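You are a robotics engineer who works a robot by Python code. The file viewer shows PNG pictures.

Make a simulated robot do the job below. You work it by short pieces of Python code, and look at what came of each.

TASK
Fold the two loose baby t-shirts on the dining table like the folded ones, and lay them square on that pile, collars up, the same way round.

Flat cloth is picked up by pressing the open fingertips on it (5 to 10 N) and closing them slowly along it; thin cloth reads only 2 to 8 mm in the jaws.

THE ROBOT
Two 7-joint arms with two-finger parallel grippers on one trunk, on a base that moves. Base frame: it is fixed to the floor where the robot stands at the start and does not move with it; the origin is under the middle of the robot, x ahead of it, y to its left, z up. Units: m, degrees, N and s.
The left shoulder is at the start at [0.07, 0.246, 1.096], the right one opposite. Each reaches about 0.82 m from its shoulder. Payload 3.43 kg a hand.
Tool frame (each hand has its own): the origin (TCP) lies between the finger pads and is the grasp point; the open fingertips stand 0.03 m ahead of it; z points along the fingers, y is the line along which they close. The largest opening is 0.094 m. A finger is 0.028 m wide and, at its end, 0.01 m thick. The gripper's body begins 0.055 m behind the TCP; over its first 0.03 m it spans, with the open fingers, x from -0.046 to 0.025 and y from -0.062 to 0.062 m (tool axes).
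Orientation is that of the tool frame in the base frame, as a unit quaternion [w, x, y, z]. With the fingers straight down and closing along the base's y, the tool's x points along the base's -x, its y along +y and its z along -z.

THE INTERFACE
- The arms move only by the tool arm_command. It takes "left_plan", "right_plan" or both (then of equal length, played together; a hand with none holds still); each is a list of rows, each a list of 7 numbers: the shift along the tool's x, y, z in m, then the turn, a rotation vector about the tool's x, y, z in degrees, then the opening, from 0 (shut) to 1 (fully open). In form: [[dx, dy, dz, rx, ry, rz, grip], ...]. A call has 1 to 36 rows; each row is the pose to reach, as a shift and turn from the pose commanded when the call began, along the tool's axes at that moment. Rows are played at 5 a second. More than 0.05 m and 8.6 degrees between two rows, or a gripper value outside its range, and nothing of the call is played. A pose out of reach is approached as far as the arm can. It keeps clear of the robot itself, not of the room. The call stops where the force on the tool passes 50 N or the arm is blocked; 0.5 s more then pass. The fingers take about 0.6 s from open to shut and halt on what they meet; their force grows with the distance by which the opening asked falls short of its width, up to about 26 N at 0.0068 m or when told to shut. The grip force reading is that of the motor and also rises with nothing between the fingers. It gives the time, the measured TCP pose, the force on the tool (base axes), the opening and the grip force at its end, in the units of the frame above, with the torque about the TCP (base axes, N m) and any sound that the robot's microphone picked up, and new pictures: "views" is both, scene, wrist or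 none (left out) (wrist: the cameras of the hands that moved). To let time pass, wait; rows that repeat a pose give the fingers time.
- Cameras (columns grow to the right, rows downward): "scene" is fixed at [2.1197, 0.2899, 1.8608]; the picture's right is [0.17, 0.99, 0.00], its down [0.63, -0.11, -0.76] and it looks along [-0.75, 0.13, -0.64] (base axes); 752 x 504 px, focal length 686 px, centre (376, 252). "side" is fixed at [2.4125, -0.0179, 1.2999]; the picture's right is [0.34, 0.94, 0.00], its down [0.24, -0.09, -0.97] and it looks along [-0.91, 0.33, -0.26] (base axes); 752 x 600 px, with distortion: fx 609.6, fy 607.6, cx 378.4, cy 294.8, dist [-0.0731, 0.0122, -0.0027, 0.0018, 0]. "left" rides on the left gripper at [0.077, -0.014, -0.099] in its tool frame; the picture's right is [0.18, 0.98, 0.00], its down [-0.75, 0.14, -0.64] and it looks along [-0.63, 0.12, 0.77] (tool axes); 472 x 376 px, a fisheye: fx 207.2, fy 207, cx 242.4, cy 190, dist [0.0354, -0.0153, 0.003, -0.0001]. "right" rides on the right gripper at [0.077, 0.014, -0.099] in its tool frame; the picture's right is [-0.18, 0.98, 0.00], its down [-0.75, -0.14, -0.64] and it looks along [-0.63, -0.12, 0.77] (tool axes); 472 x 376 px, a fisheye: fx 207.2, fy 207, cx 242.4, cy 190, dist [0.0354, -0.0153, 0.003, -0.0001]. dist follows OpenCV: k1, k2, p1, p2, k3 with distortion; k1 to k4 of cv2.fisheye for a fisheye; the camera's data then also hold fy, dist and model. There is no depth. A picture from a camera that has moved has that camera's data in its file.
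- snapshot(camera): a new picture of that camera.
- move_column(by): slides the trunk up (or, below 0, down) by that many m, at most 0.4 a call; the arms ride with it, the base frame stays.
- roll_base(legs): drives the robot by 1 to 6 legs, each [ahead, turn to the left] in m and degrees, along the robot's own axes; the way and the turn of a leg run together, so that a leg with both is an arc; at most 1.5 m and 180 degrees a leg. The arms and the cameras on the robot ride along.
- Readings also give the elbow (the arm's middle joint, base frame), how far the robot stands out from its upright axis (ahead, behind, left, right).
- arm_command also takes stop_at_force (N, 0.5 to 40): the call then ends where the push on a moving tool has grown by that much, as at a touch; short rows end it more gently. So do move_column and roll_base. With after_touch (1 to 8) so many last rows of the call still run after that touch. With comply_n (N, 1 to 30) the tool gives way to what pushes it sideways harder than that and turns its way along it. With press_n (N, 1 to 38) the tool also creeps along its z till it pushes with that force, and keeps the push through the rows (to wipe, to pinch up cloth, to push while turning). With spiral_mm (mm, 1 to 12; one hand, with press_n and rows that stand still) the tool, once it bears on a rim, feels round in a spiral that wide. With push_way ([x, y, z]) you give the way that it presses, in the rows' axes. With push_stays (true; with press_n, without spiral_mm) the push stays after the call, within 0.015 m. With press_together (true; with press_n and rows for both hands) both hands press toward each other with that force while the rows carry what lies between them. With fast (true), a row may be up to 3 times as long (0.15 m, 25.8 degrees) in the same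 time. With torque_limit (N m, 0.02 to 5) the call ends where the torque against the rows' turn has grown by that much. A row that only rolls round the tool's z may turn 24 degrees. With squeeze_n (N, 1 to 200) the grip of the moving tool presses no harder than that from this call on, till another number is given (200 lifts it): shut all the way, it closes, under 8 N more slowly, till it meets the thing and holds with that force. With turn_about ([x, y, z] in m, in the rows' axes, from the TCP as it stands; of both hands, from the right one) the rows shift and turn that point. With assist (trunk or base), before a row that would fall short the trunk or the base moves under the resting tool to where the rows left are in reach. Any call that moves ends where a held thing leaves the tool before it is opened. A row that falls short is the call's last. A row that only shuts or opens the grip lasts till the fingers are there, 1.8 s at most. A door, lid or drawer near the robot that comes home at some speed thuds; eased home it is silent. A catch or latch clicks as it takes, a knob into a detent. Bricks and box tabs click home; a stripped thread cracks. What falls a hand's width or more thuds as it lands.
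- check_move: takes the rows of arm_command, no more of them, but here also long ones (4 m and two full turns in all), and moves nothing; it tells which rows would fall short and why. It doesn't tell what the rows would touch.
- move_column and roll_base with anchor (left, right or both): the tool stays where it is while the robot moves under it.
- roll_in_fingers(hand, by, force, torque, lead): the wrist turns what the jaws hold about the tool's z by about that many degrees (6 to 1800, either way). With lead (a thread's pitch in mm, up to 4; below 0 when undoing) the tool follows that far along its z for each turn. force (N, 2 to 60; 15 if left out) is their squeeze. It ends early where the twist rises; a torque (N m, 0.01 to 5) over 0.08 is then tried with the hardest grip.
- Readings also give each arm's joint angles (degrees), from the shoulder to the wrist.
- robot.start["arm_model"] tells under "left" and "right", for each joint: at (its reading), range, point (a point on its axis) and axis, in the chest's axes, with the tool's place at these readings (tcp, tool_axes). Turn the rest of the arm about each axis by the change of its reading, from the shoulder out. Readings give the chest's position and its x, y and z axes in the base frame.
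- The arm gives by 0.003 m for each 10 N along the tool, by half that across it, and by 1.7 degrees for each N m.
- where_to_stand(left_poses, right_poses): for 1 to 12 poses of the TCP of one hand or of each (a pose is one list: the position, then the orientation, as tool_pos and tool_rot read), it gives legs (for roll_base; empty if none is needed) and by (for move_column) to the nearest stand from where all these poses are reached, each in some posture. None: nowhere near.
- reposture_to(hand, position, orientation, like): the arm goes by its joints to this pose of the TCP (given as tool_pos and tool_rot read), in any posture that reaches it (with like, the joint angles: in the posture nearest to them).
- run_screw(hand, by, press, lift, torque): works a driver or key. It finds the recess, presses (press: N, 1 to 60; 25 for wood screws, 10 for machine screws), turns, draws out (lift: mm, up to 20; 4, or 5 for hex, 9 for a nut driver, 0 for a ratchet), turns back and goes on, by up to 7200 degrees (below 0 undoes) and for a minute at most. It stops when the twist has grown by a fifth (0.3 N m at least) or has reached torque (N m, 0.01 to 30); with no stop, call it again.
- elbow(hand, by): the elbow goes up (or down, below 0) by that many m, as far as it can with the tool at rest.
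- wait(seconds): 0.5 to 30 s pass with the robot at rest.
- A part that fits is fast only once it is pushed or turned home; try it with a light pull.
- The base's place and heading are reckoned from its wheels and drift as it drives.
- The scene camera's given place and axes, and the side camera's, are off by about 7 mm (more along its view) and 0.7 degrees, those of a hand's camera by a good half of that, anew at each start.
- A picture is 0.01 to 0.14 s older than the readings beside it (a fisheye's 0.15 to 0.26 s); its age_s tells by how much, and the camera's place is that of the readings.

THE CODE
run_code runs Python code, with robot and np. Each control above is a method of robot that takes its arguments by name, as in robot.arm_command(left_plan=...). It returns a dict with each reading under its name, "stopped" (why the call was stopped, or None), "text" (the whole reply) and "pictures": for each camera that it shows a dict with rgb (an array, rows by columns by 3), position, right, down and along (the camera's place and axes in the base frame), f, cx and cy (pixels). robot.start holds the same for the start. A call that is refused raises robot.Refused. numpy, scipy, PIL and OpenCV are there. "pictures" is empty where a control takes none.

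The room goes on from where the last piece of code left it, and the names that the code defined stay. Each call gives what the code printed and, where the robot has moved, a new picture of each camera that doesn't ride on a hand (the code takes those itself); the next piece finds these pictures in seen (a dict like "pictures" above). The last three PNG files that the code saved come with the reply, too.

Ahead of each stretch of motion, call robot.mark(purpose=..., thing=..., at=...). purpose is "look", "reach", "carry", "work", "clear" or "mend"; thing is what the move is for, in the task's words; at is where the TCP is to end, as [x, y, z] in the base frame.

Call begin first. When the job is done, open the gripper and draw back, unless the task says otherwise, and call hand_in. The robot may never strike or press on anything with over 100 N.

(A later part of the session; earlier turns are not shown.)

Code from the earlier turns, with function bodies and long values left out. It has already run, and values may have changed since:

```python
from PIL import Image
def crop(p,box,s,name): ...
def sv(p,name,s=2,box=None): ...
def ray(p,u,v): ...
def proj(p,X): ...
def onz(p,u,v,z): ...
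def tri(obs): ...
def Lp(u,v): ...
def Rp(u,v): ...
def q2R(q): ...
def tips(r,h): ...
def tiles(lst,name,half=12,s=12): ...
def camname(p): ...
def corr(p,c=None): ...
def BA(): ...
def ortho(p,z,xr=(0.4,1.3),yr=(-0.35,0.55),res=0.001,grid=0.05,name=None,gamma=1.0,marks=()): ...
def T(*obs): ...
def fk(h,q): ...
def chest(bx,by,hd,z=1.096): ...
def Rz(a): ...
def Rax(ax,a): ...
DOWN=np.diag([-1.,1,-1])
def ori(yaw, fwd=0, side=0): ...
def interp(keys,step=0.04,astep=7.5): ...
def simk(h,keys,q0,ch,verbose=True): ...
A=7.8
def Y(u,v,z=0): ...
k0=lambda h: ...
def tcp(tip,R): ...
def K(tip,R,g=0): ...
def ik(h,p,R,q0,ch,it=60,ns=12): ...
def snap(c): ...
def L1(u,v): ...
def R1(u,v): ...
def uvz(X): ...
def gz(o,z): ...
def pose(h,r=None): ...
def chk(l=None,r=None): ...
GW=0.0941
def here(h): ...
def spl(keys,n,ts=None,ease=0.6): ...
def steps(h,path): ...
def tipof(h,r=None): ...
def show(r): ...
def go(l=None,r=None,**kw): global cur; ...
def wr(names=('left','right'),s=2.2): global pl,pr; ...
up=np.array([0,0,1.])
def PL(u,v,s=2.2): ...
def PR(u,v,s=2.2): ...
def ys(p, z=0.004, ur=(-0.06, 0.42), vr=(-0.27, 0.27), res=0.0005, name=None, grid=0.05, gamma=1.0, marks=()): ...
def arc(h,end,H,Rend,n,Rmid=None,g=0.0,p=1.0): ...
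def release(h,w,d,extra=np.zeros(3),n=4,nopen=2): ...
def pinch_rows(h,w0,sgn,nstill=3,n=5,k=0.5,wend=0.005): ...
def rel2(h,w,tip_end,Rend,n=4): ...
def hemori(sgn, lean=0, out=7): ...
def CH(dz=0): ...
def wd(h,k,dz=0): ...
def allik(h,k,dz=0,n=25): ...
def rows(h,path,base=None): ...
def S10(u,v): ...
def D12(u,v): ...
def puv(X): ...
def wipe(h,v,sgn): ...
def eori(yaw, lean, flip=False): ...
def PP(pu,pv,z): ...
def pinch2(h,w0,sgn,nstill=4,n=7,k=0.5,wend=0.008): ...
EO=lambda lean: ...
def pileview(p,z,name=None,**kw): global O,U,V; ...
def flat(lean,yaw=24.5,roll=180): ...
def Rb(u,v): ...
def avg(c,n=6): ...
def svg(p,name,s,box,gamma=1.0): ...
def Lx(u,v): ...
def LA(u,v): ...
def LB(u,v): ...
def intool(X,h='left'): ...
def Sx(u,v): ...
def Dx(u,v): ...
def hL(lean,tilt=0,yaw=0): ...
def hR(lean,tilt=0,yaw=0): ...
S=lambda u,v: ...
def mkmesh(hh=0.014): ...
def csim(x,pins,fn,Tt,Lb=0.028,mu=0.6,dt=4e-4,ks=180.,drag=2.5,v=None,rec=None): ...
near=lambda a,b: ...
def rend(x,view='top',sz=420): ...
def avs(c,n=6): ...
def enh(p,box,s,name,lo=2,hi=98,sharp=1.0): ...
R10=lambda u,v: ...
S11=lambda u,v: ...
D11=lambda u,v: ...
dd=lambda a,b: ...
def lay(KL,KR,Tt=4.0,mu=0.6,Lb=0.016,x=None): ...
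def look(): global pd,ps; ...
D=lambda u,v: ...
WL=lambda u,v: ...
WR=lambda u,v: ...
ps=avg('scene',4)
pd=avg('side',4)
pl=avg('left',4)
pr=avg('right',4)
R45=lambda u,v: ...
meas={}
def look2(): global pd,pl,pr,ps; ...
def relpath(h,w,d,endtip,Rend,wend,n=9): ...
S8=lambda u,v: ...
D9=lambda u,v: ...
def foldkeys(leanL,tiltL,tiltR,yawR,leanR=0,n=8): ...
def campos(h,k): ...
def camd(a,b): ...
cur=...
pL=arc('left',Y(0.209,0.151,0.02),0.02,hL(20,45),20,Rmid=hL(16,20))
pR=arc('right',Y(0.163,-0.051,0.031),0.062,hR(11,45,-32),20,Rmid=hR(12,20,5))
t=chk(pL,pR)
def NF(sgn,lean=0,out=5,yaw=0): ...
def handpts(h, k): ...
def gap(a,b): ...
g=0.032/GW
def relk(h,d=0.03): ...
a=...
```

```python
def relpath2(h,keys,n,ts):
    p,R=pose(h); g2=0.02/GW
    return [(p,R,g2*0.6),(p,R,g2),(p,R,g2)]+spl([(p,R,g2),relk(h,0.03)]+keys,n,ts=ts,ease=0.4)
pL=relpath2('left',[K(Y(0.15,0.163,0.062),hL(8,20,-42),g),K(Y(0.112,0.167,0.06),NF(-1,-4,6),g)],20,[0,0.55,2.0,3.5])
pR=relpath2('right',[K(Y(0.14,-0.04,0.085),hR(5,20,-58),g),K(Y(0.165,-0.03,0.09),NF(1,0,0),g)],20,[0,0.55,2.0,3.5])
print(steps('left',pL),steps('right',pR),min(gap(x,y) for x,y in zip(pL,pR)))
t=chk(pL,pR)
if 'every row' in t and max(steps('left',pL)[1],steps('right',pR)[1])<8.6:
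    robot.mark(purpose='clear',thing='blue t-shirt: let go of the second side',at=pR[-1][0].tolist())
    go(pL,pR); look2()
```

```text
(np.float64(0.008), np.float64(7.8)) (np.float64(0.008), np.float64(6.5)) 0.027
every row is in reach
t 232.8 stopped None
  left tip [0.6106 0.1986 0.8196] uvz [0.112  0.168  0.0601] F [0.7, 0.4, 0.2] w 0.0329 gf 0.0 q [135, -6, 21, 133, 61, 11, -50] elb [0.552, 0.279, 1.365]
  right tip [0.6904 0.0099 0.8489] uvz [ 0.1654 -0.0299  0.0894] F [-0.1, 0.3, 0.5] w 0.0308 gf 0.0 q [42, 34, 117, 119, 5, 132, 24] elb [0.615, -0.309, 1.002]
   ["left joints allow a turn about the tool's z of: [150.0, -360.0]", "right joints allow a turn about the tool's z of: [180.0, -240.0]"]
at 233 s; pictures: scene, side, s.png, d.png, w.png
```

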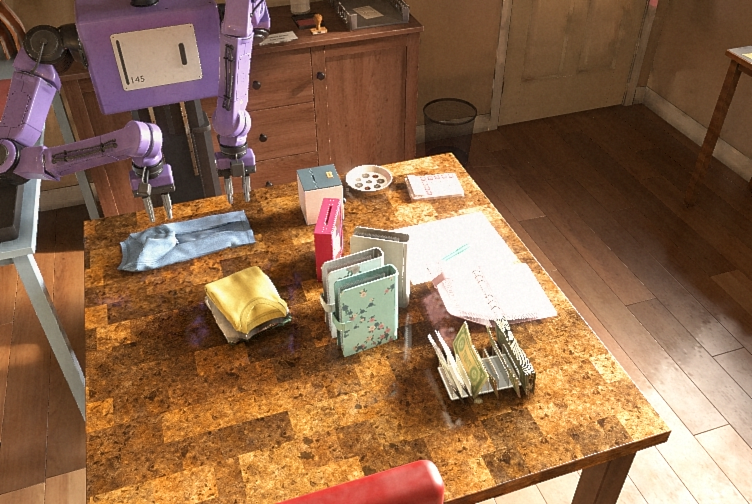

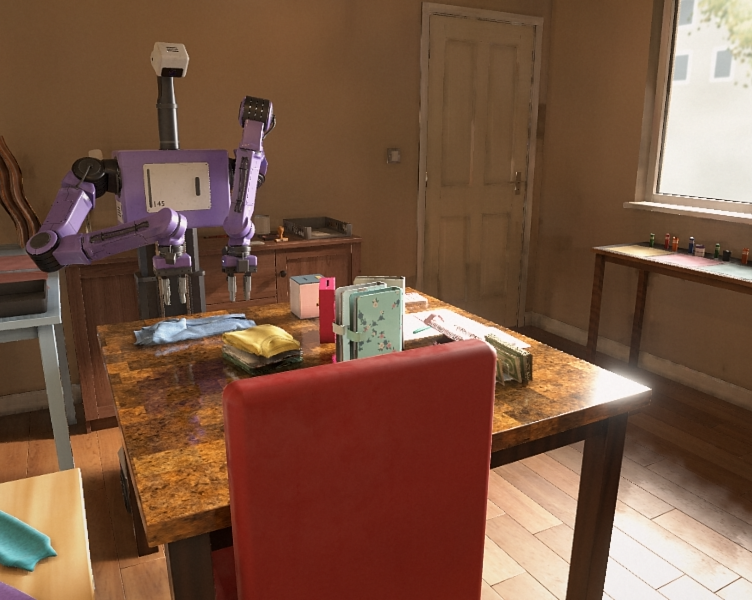

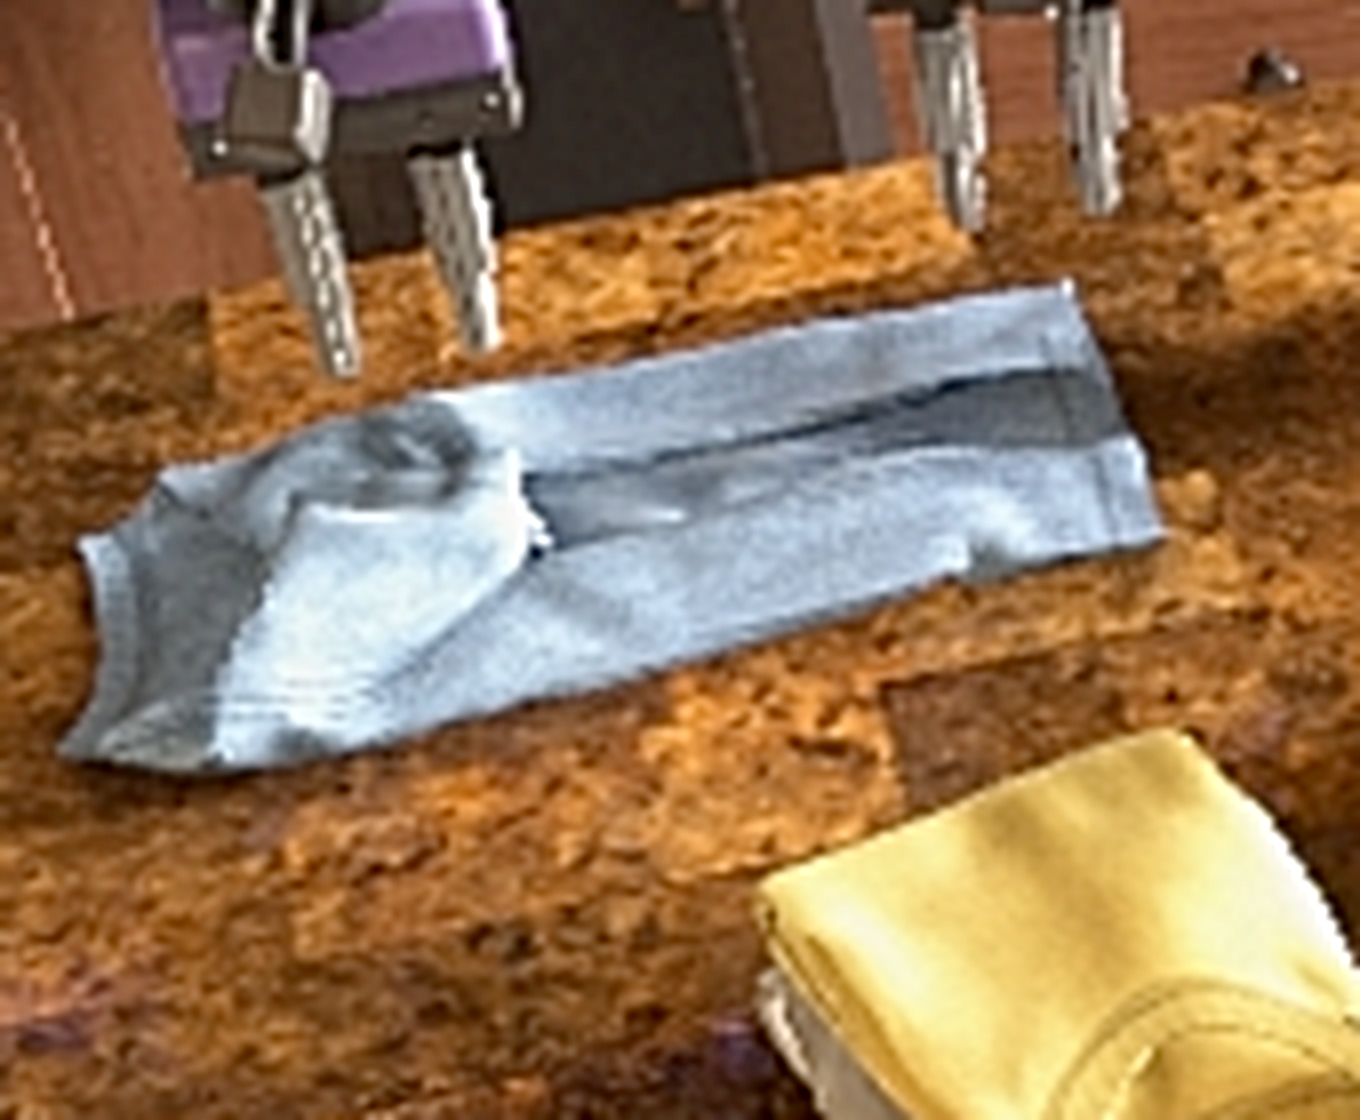

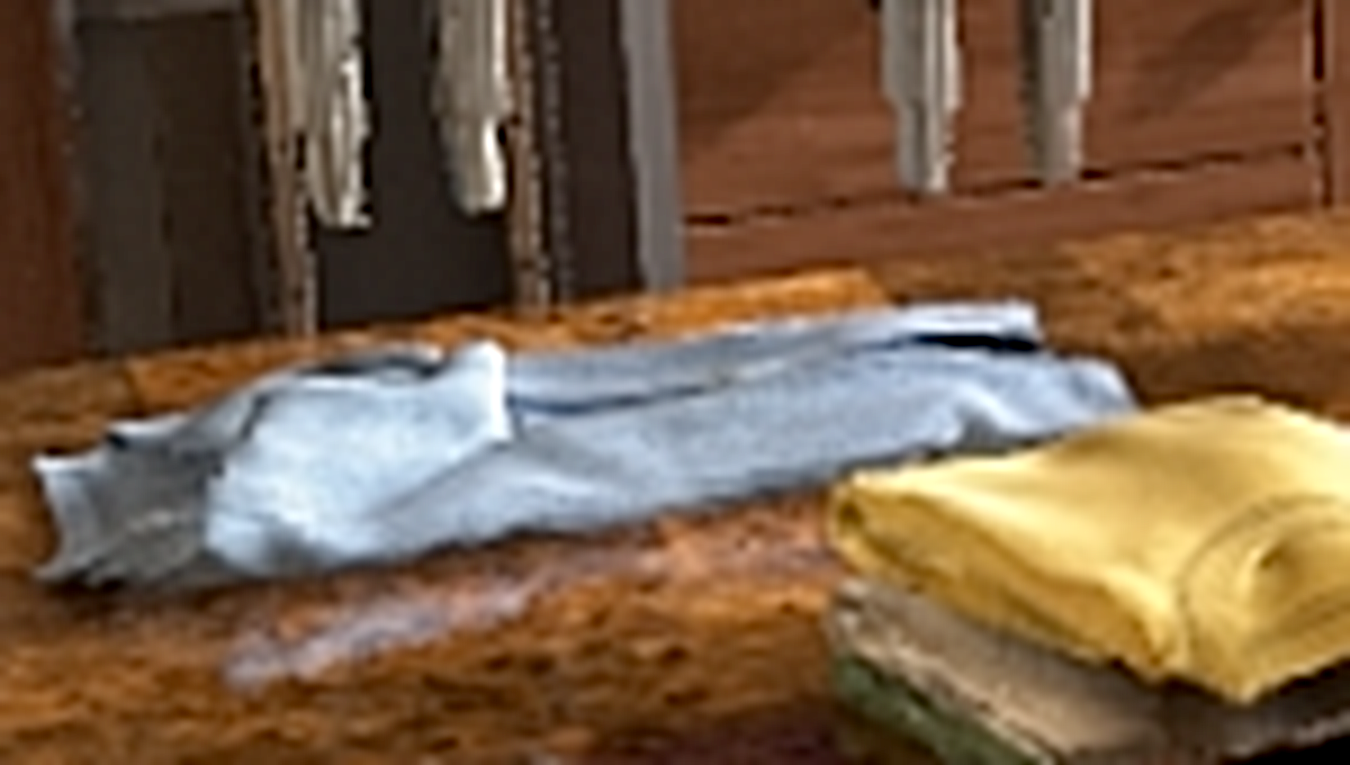

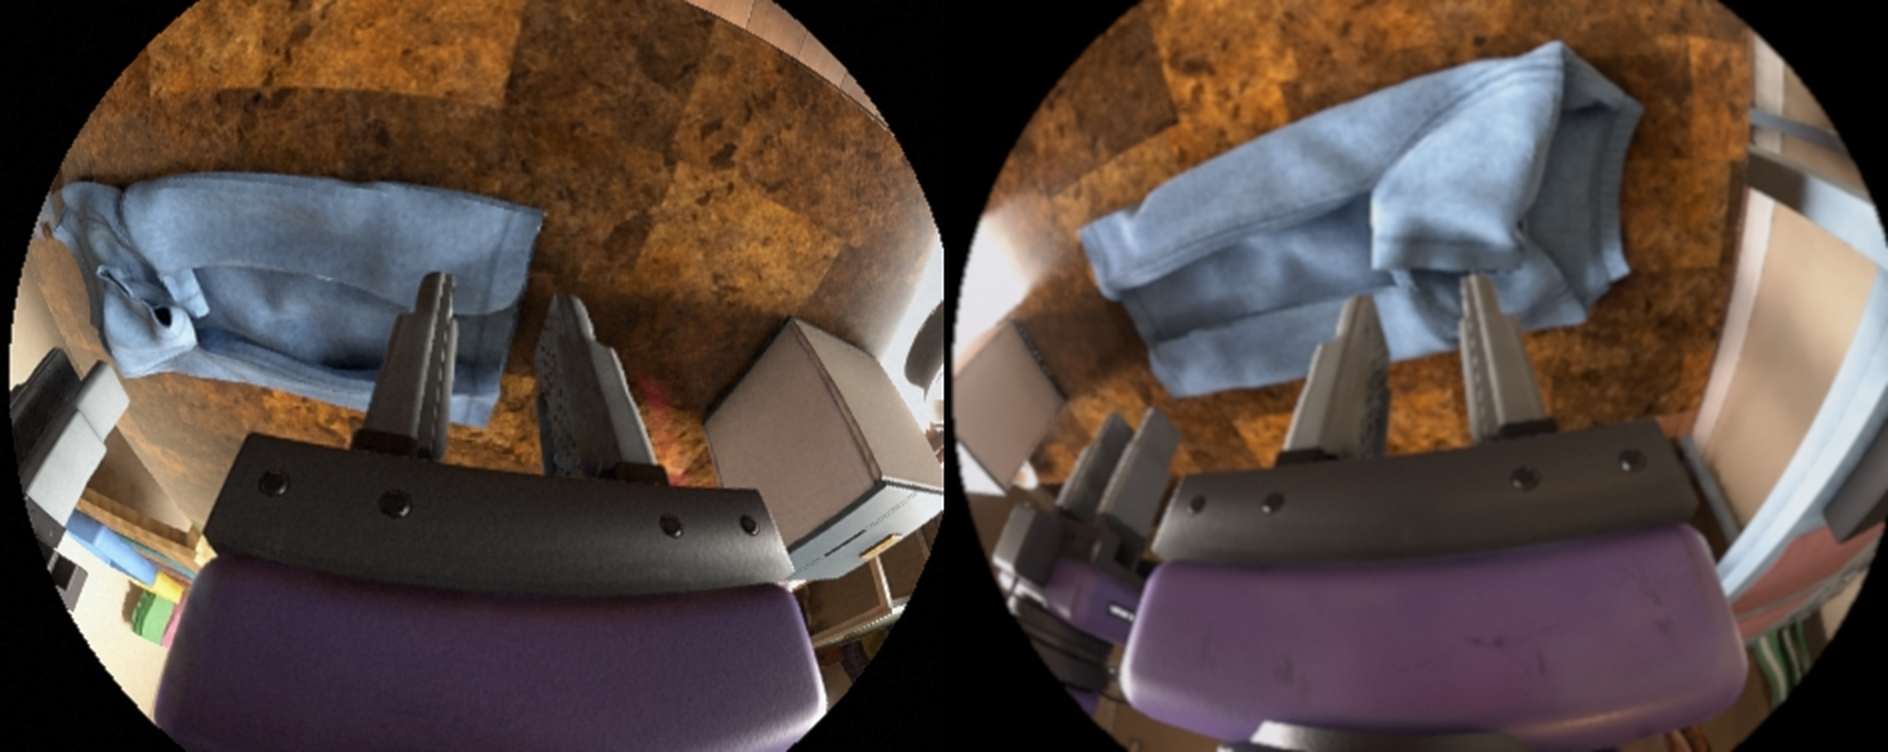

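```python
a=ys(pr,z=0.012,ur=(0.05,0.29),vr=(-0.2,0.22),res=0.0004,grid=0.025); b=ys(pl,z=0.01,ur=(0.05,0.29),vr=(-0.2,0.22),res=0.0004,grid=0.025)
Image.fromarray(np.vstack([a,b])).save('m.png')
for n,o in {'collarB':(S8(52,752),D9(32,578),WR(1643,108)),'collarA':(S8(78,543),D9(28,463),WR(1629,272)),'shB':(S8(215,750),D9(205,520),WR(1560,42)),'cuffBbot':(S8(520,450),D9(497,345),WR(1373,268)),'cuffBtop':(S8(295,497),D9(262,395),WR(1520,266)),'hemnear':(S8(1072,283),WR(1172,396),WL(545,210)),'hemfar':(S8(1167,537),WR(1080,231),WL(487,427)),'seamBhem':(S8(1138,437),WR(1108,296)),'seamAhem':(S8(1095,365),WR(1148,345),WL(520,305))}.items():
    r=T(*o); meas[n]=uvz(r[0]); print(n,meas[n],r[1])
```

```text
collarB [ 0.2257 -0.1559  0.0077] [0.0029, 0.0009, 0.0029]
collarA [ 0.132  -0.1448  0.0146] [0.0025, 0.0017, 0.0022]
shB [ 0.2602 -0.1076  0.027 ] [0.0009, 0.0026, 0.0024]
cuffBbot [ 0.1706 -0.0057  0.0454] [0.0024, 0.002, 0.0013]
cuffBtop [ 0.1539 -0.0757  0.0332] [0.0014, 0.0016, 0.0013]
hemnear [0.088  0.1833 0.0096] [0.0034, 0.0059, 0.004]
hemfar [0.235  0.1847 0.0106] [0.0013, 0.0015, 0.0007]
seamBhem [0.1869 0.1843 0.0157] [0.0015, 0.0015]
seamAhem [0.1373 0.1813 0.0091] [0.0034, 0.0033, 0.0026]
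at 233 s; pictures: m.png
```

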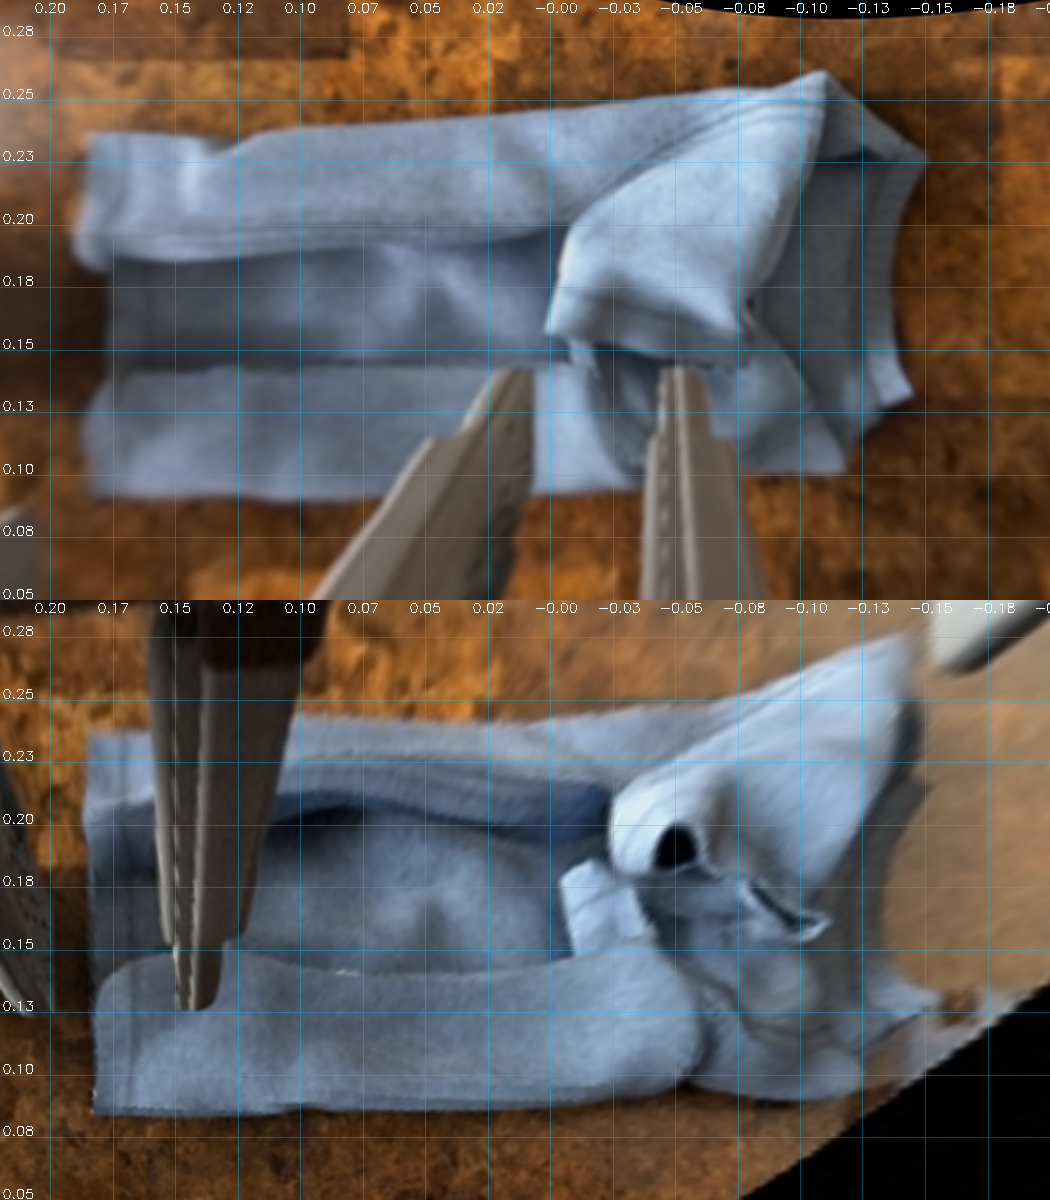

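```python
g=0.034/GW; Rp=NF(1,0,0)
pR=spl([here('right'),K(Y(0.163,-0.04,0.06),Rp,g),K(Y(0.162,-0.041,0.02),Rp,g)],6,ease=0.5)
t=chk(None,pR+[K(Y(0.162,-0.041,0.008),Rp,g)])
if 'every row' in t:
    robot.mark(purpose='work',thing='blue t-shirt: press the folded sleeves flat',at=K(Y(0.162,-0.041,0.01),Rp,g)[0].tolist())
    go(None,pR)
    go(None,[K(Y(0.162,-0.041,z),Rp,g) for z in (0.016,0.012,0.008,0.005)],stop_at_force=4); look2()
```

```text
every row is in reach
t 234.4 stopped None
  left tip [0.6107 0.1982 0.8197] uvz [0.112  0.1676 0.0602] F [0.8, 0.4, 0.2] w 0.0329 gf 0.0 q [135, -5, 22, 133, 64, 12, -54] elb [0.553, 0.285, 1.364]
  right tip [ 0.6879 -0.0013  0.78  ] uvz [ 0.1613 -0.0406  0.0205] F [0.2, 0.2, 0.8] w 0.0336 gf 0.0 q [32, 34, 118, 115, 3, 121, 26] elb [0.581, -0.319, 0.974]
   ["right joints allow a turn about the tool's z of: [190.0, -250.0]"]
t 236.0 stopped stopped in row 4 (right hand): the force on the tool changed by as much as was asked; the commanded pose now lies on the row's line, as far along as the tool got
  left tip [0.6106 0.1984 0.8196] uvz [0.1119 0.1678 0.0601] F [0.5, 0.0, 0.0] w 0.0329 gf 0.1 q [135, -5, 22, 133, 64, 12, -54] elb [0.553, 0.285, 1.364]
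  right tip [ 0.6894 -0.0015  0.769 ] uvz [ 0.1629 -0.041   0.0095] F [0.0, -0.5, 3.1] w 0.0336 gf 0.1 q [31, 34, 118, 113, 3, 119, 26] elb [0.578, -0.318, 0.971]
   ["right joints allow a turn about the tool's z of: [190.0, -250.0]", "stopped in row 4 (right hand): the force on the tool changed by as much as was asked; the commanded pose now lies on the row's line, as far along as the tool got"]
at 236 s; pictures: scene, side, s.png, d.png, w.png
```

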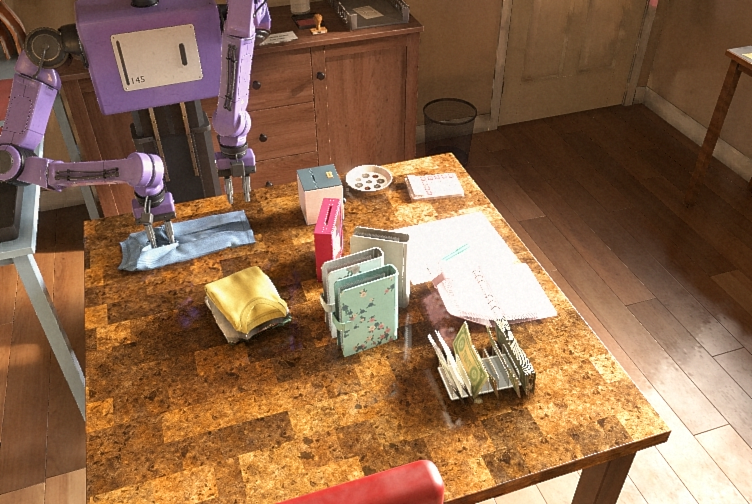

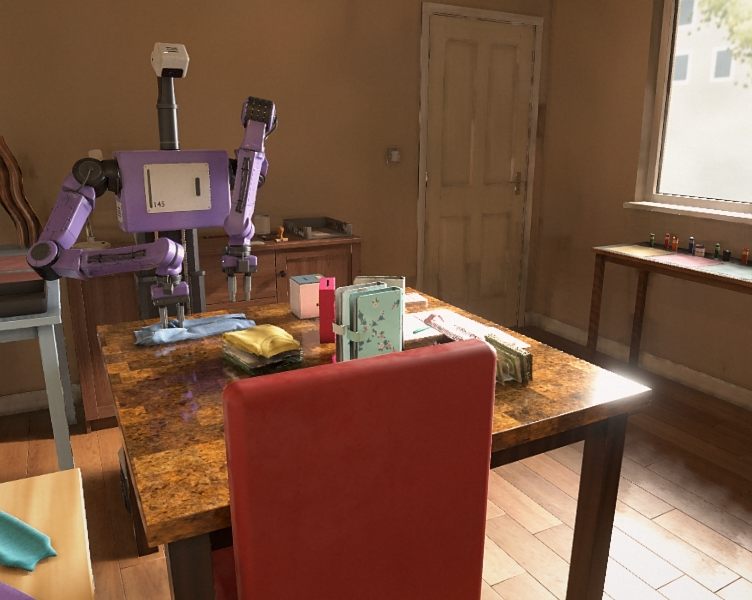

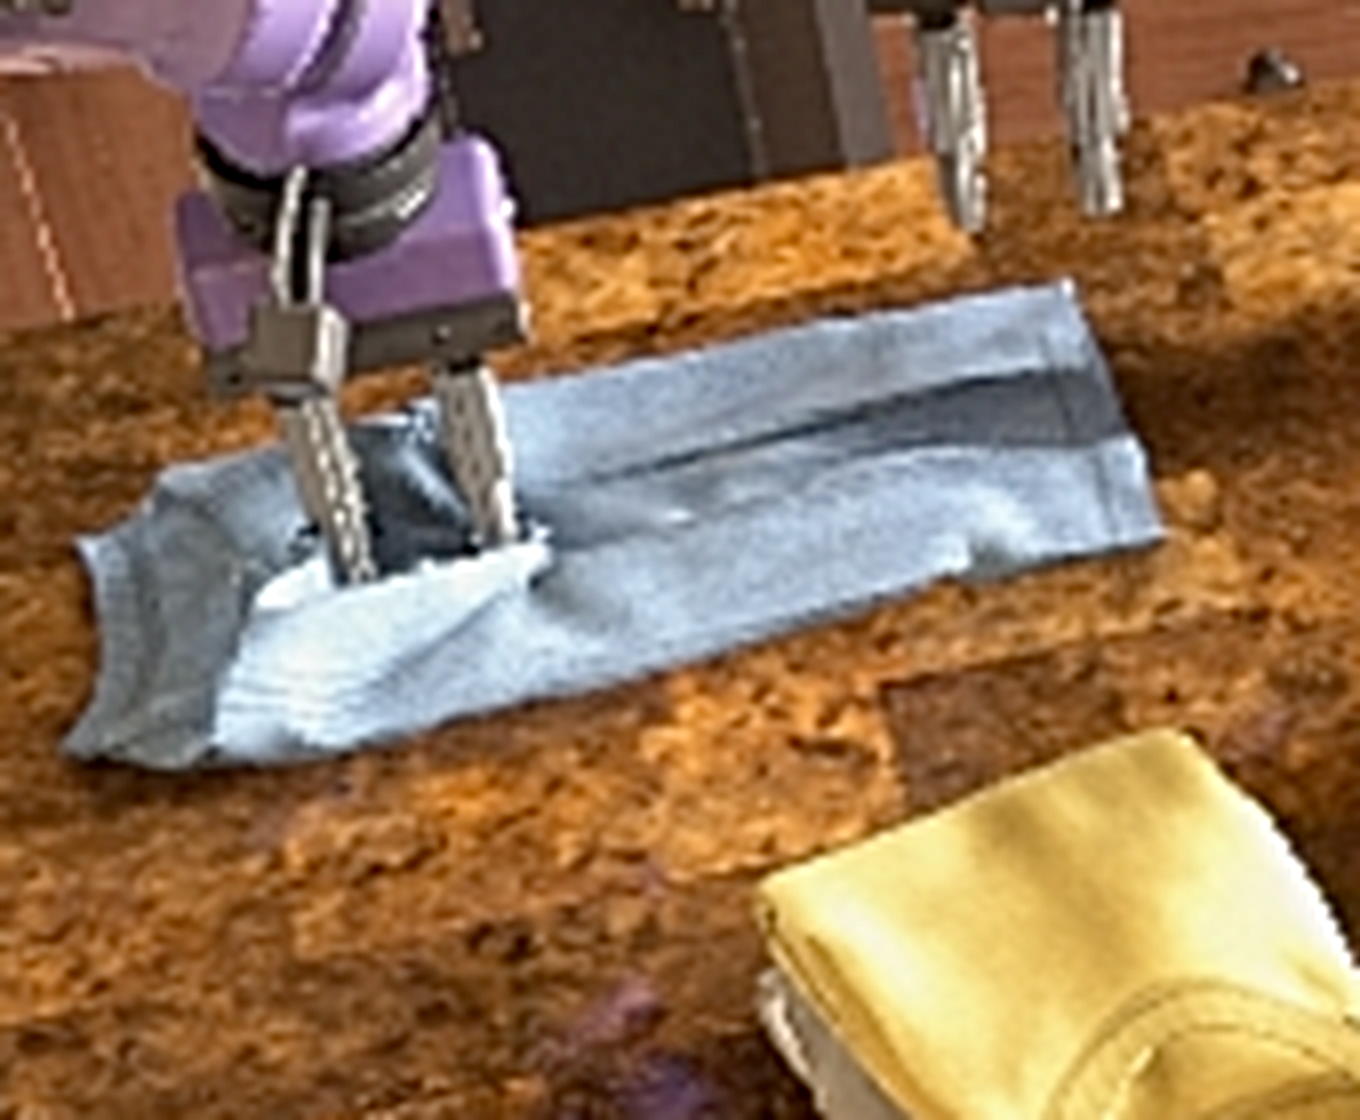

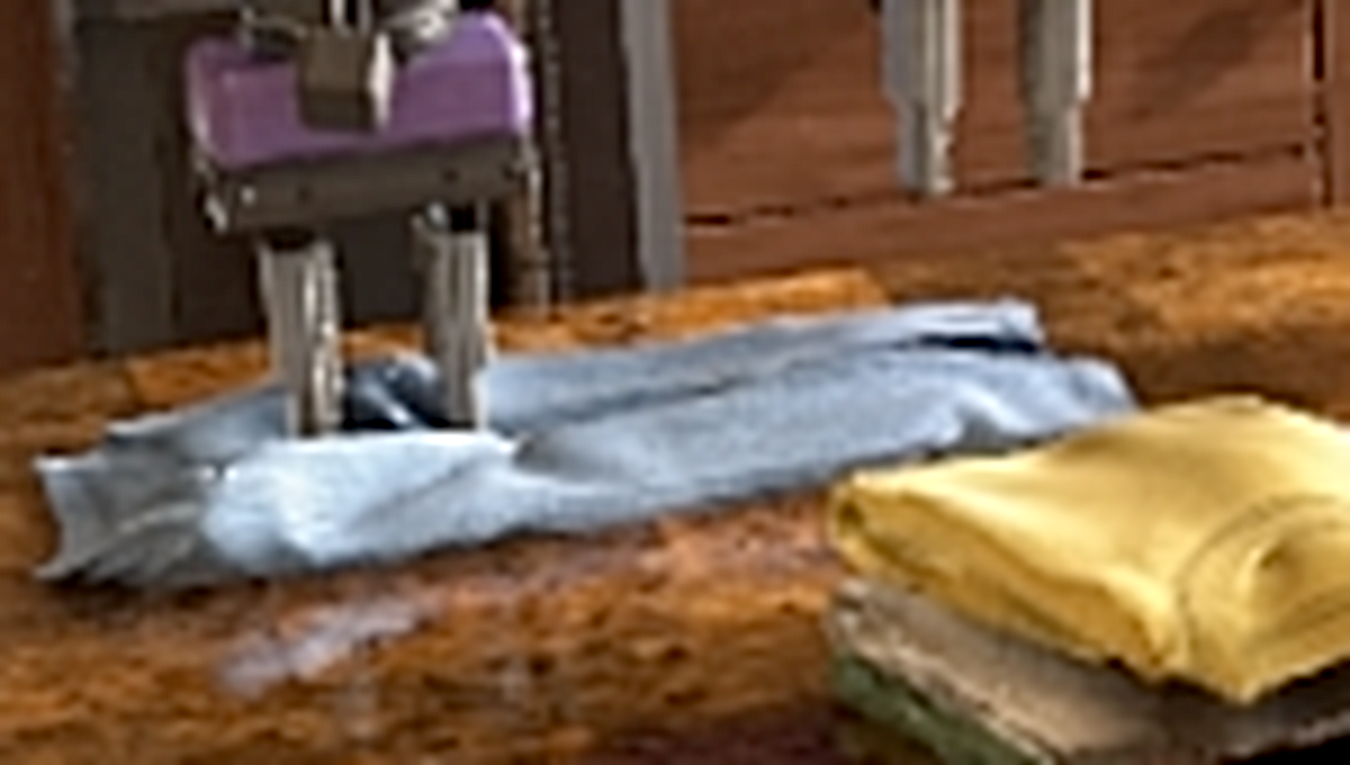

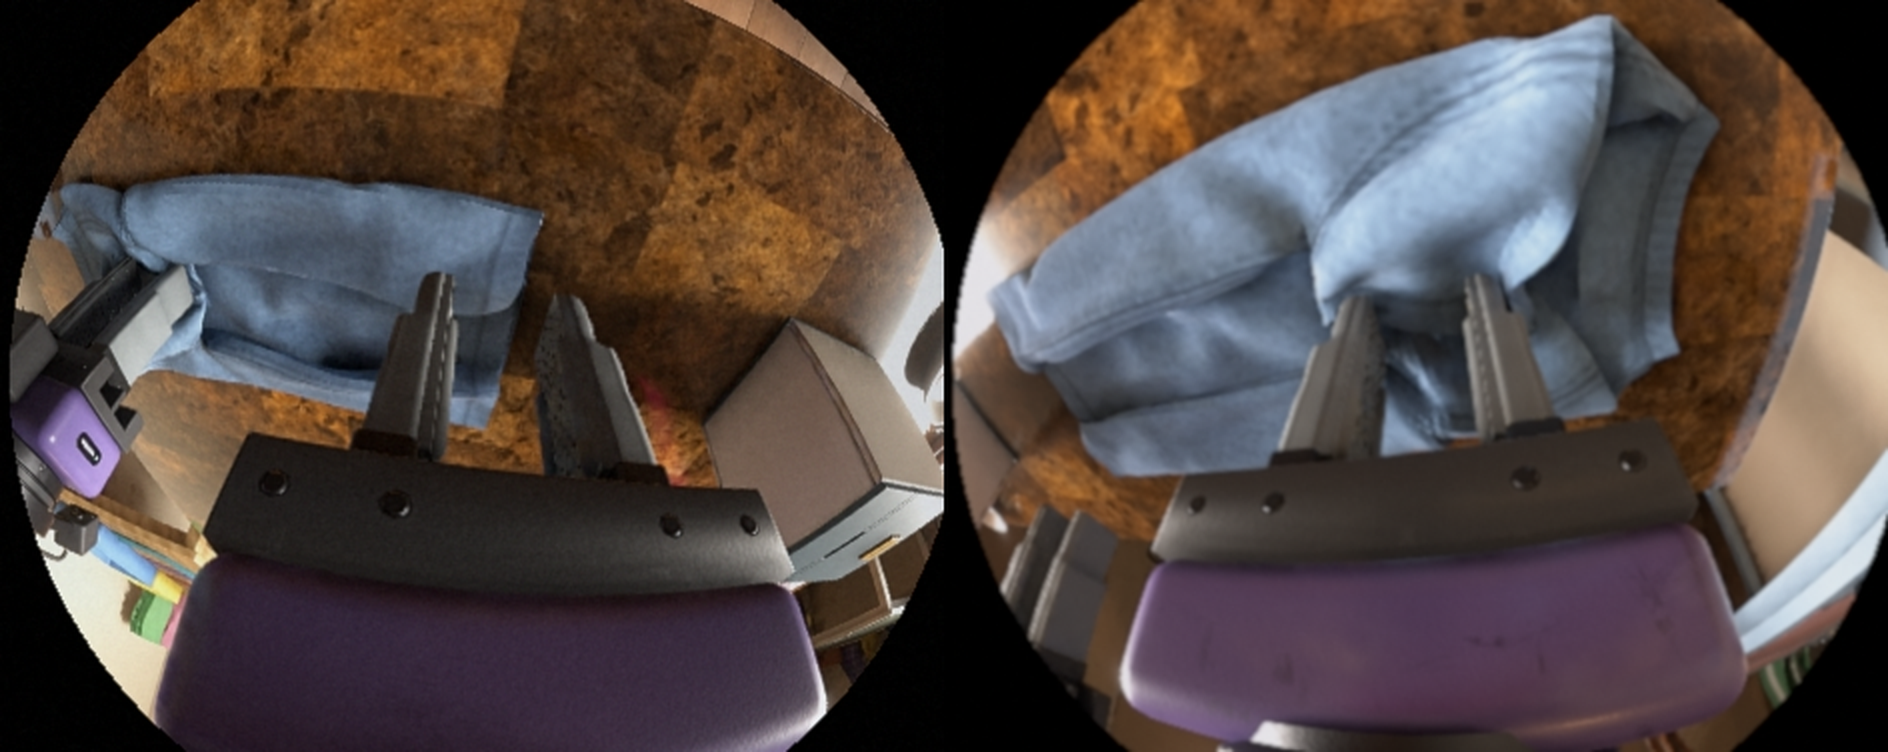

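```python
svg(ps,'s.png',5,(0,90,170,290),0.9); svg(pd,'d.png',6,(0,190,180,350),0.8)
print(cur['right_elbow'])
q,e,pts=ik('right',*pose('right'),cur['right_joint angles'],CH(),ns=0); print(pts.round(3))
```

```text
[0.578, -0.318, 0.971]
[[ 0.399 -0.136  1.181]
 [ 0.412 -0.204  1.181]
 [ 0.456 -0.246  1.12 ]
 [ 0.577 -0.318  0.971]
 [ 0.627 -0.219  0.962]
 [ 0.691 -0.002  0.989]
 [ 0.69  -0.002  0.934]]
at 236 s; pictures: s.png, d.png
```

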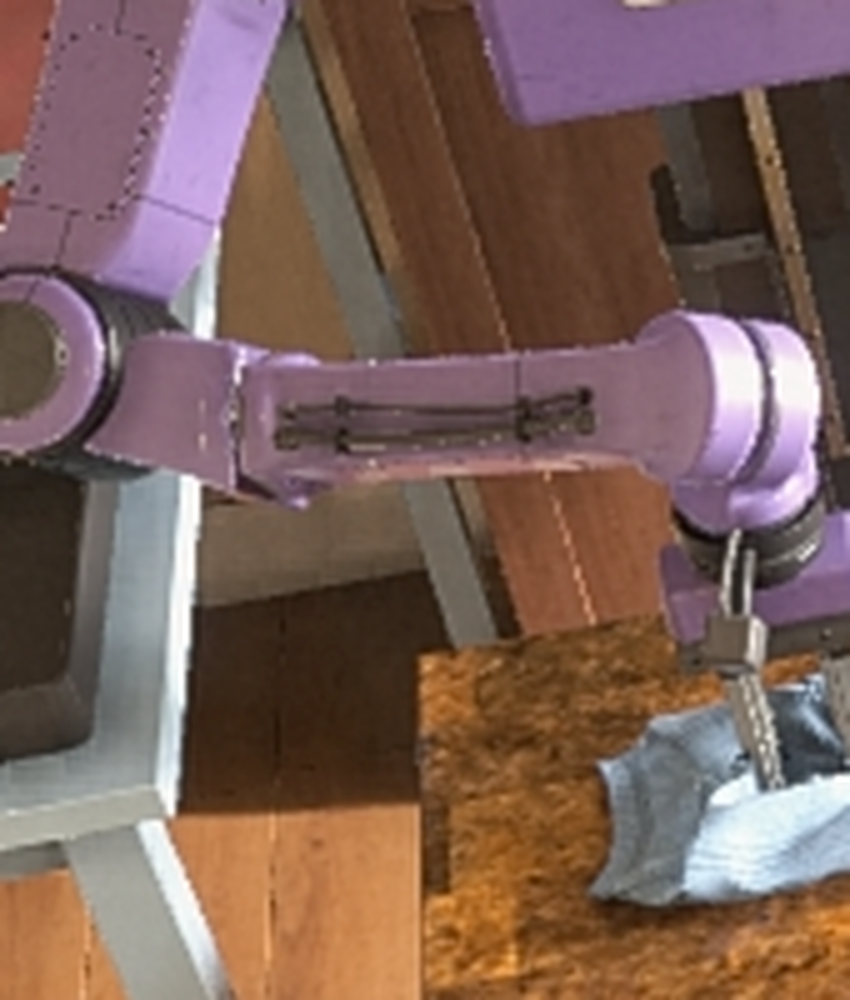

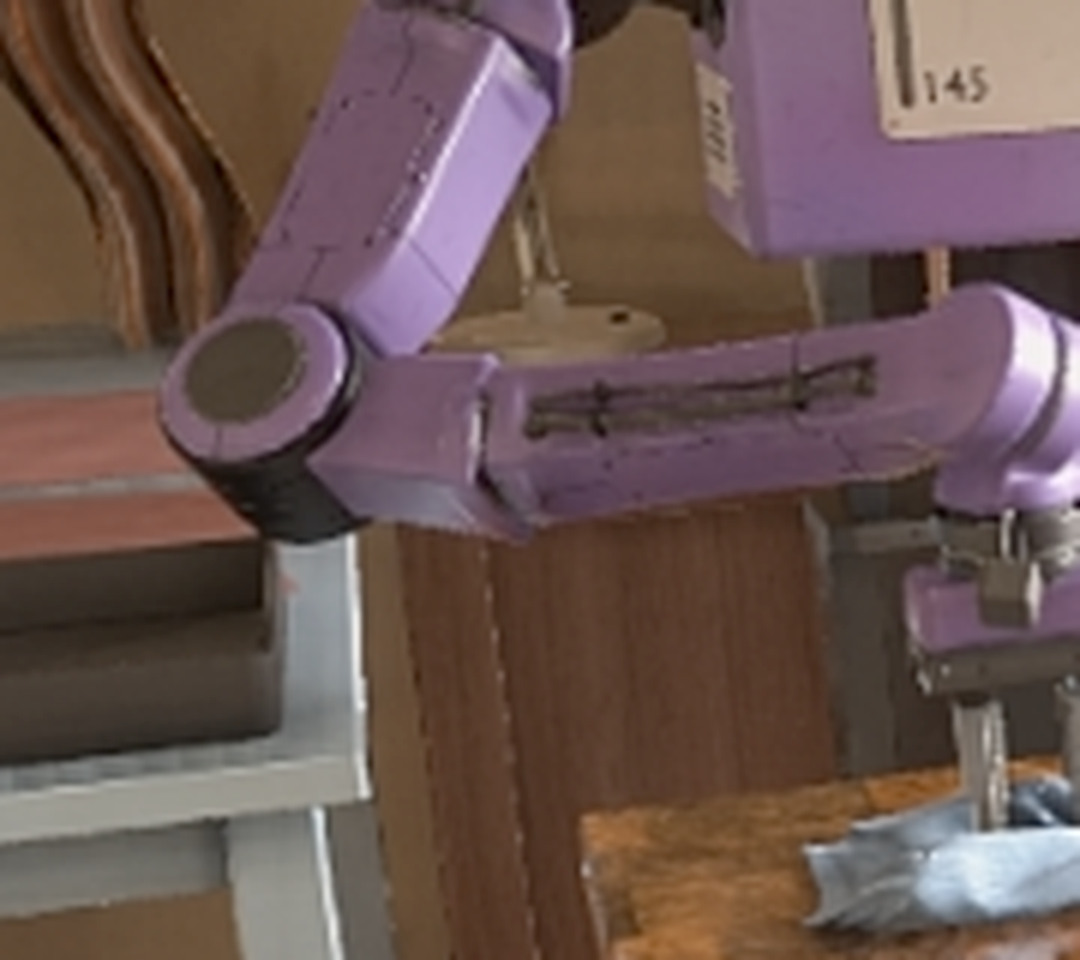

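```python
S5=lambda u,v:(ps,u/5,90+v/5); D6=lambda u,v:(pd,u/6,190+v/6)
print('tray corner top',T(S5(66,680),D6(268,618)),'bottom',T(S5(88,738),D6(278,728)),'table corner',T(S5(160,787),D6(355,757)))
c=corr(pd); o,d=ray(c,305/6,190+543/6)[:2] if isinstance(ray(c,305/6,190+543/6),tuple) else (np.array(c['position']),ray(c,305/6,190+543/6))
for x in (0.53,0.55,0.58): print('elbow low',(o+d*(x-o[0])/d[0]).round(3))
for z in (0.895,0.905): print('tray far corner',gz(D6(272,541),z))
s0=robot.start['pictures']
a=np.hstack([s0['scene']['rgb'][160:270,0:60],ps['rgb'][160:270,0:60]]); b=np.hstack([s0['side']['rgb'][230:340,0:80],pd['rgb'][230:340,0:80]])
Image.fromarray(np.hstack([a,b])).resize((1680,660),Image.LANCZOS).save('m.png')
```

```text
tray corner top (array([ 0.74698443, -0.30661552,  0.91757406]), [0.0031, 0.0031]) bottom (array([ 0.72142543, -0.3161181 ,  0.86415531]), [0.0001, 0.0001]) table corner (array([ 0.75684834, -0.2803557 ,  0.85733345]), [0.0009, 0.0009])
elbow low [ 0.53  -0.327  0.905]
elbow low [ 0.55  -0.324  0.909]
elbow low [ 0.58  -0.319  0.915]
tray far corner [ 0.47396618 -0.35093959  0.895     ]
tray far corner [ 0.52177035 -0.34266634  0.905     ]
at 236 s; pictures: m.png
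```

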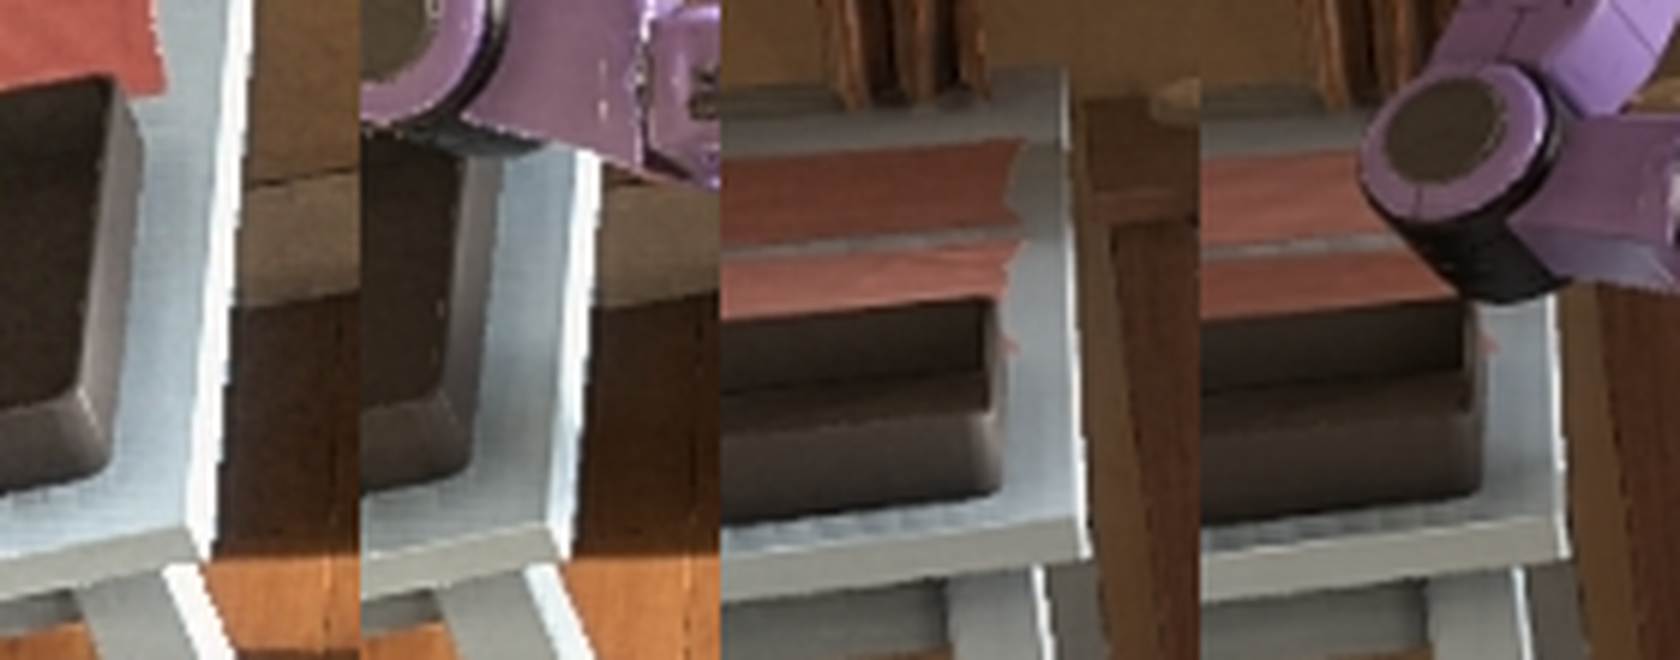

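```python
robot.mark(purpose='clear',thing='right elbow away from the tray on the side table',at=pose('right')[0].tolist())
cur=robot.elbow(hand='right',by=0.17); show(cur)
```

```text
t 237.8 stopped None
  left tip [0.6106 0.1987 0.8196] uvz [0.112  0.1681 0.0601] F [0.3, 0.2, 0.0] w 0.0329 gf 0.1 q [135, -5, 22, 133, 64, 12, -54] elb [0.553, 0.285, 1.364]
  right tip [ 0.6888 -0.0014  0.7691] uvz [ 0.1622 -0.0408  0.0096] F [0.9, -0.6, 2.8] w 0.0336 gf 0.0 q [83, 35, 64, 114, 50, 77, 65] elb [0.682, -0.303, 1.138]
at 238 s; pictures: scene, side
```

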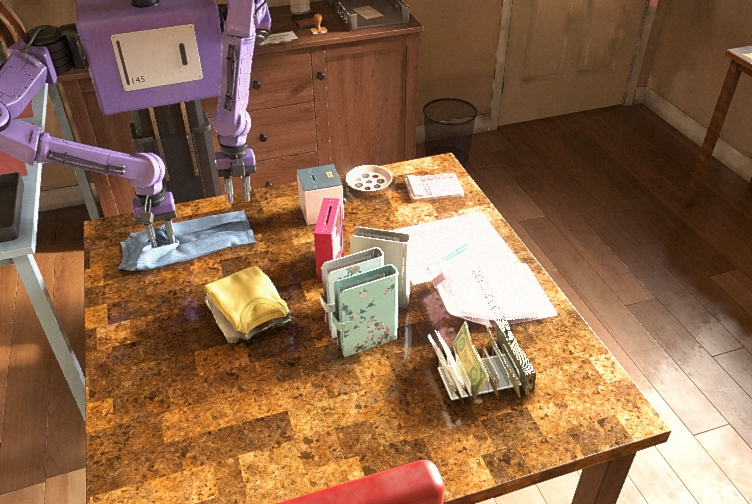

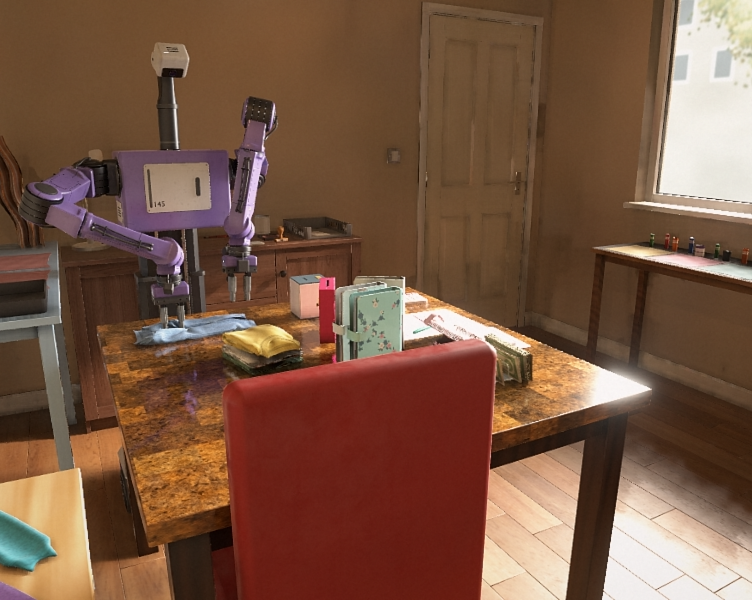

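```python
w0=0.034; g=w0/GW; p,R=pose('right')
pR=spl([(p,R,g),(p+up*0.028,R,g),K(Y(0.205,0.05,0.06),NF(1,-2,5),g),K(Y(0.214,0.15,0.048),NF(1,-4,7),g),K(Y(0.211,0.173,0.032),NF(1,-4,7),g)],12,ts=[0,0.7,2,3.2,3.9],ease=0.5)
pL=spl([here('left'),K(Y(0.113,0.170,0.032),NF(-1,-4,7),g)],12,ease=0.6)
print(steps('left',pL),steps('right',pR),[gap(x,y) for x,y in zip(pL,pR)])
def hf(sg,u0,vtop,le):
    return [K(Y(u0,0.157,0.006),NF(sg,-4,7)),K(Y(u0,vtop,0.125),NF(sg,3,7)),K(Y(u0,vtop-0.09,0.1),NF(sg,24,7)),K(Y(u0,vtop-0.15,0.035),NF(sg,le,7))]
for vt,le in ((0.19,45),(0.2,42),(0.21,40)): t=chk(pL+hf(-1,0.113,vt,le),pR+hf(1,0.211,vt,le))
if 'every row' in t:
    robot.mark(purpose='reach',thing='blue t-shirt: hem corners',at=K(Y(0.211,0.173,0.006),NF(1,-4,7))[0].tolist())
    go(pL,pR); look2()
    a=ys(pr,z=0.01,ur=(0.07,0.26),vr=(0.03,0.23),res=0.00025,grid=0.02); b=ys(pl,z=0.01,ur=(0.07,0.26),vr=(0.03,0.23),res=0.00025,grid=0.02)
    Image.fromarray(np.hstack([b,a])).save('m.png')
```

```text
(np.float64(0.004), np.float64(0.2)) (np.float64(0.048), np.float64(1.9)) [0.092, 0.091, 0.09, 0.085, 0.071, 0.063, 0.048, 0.034, 0.027, 0.024, 0.022, 0.021]
every row is in reach
every row is in reach
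every row is in reach
t 240.7 stopped None
  left tip [0.6116 0.2002 0.7914] uvz [0.1132 0.1694 0.0319] F [0.4, 0.0, 0.3] w 0.0329 gf 0.0 q [126, 0, 22, 131, 51, 21, -51] elb [0.575, 0.314, 1.329]
  right tip [0.7067 0.2169 0.7921] uvz [0.2096 0.173  0.0326] F [0.0, -0.1, 0.6] w 0.0336 gf 0.1 q [80, -11, 71, 60, 68, 91, 47] elb [0.666, -0.074, 1.122]
   ["left joints allow a turn about the tool's z of: [120.0, -350.0]", "right joints allow a turn about the tool's z of: [130.0, -220.0]"]
at 241 s; pictures: scene, side, d.png, w.png, m.png
```

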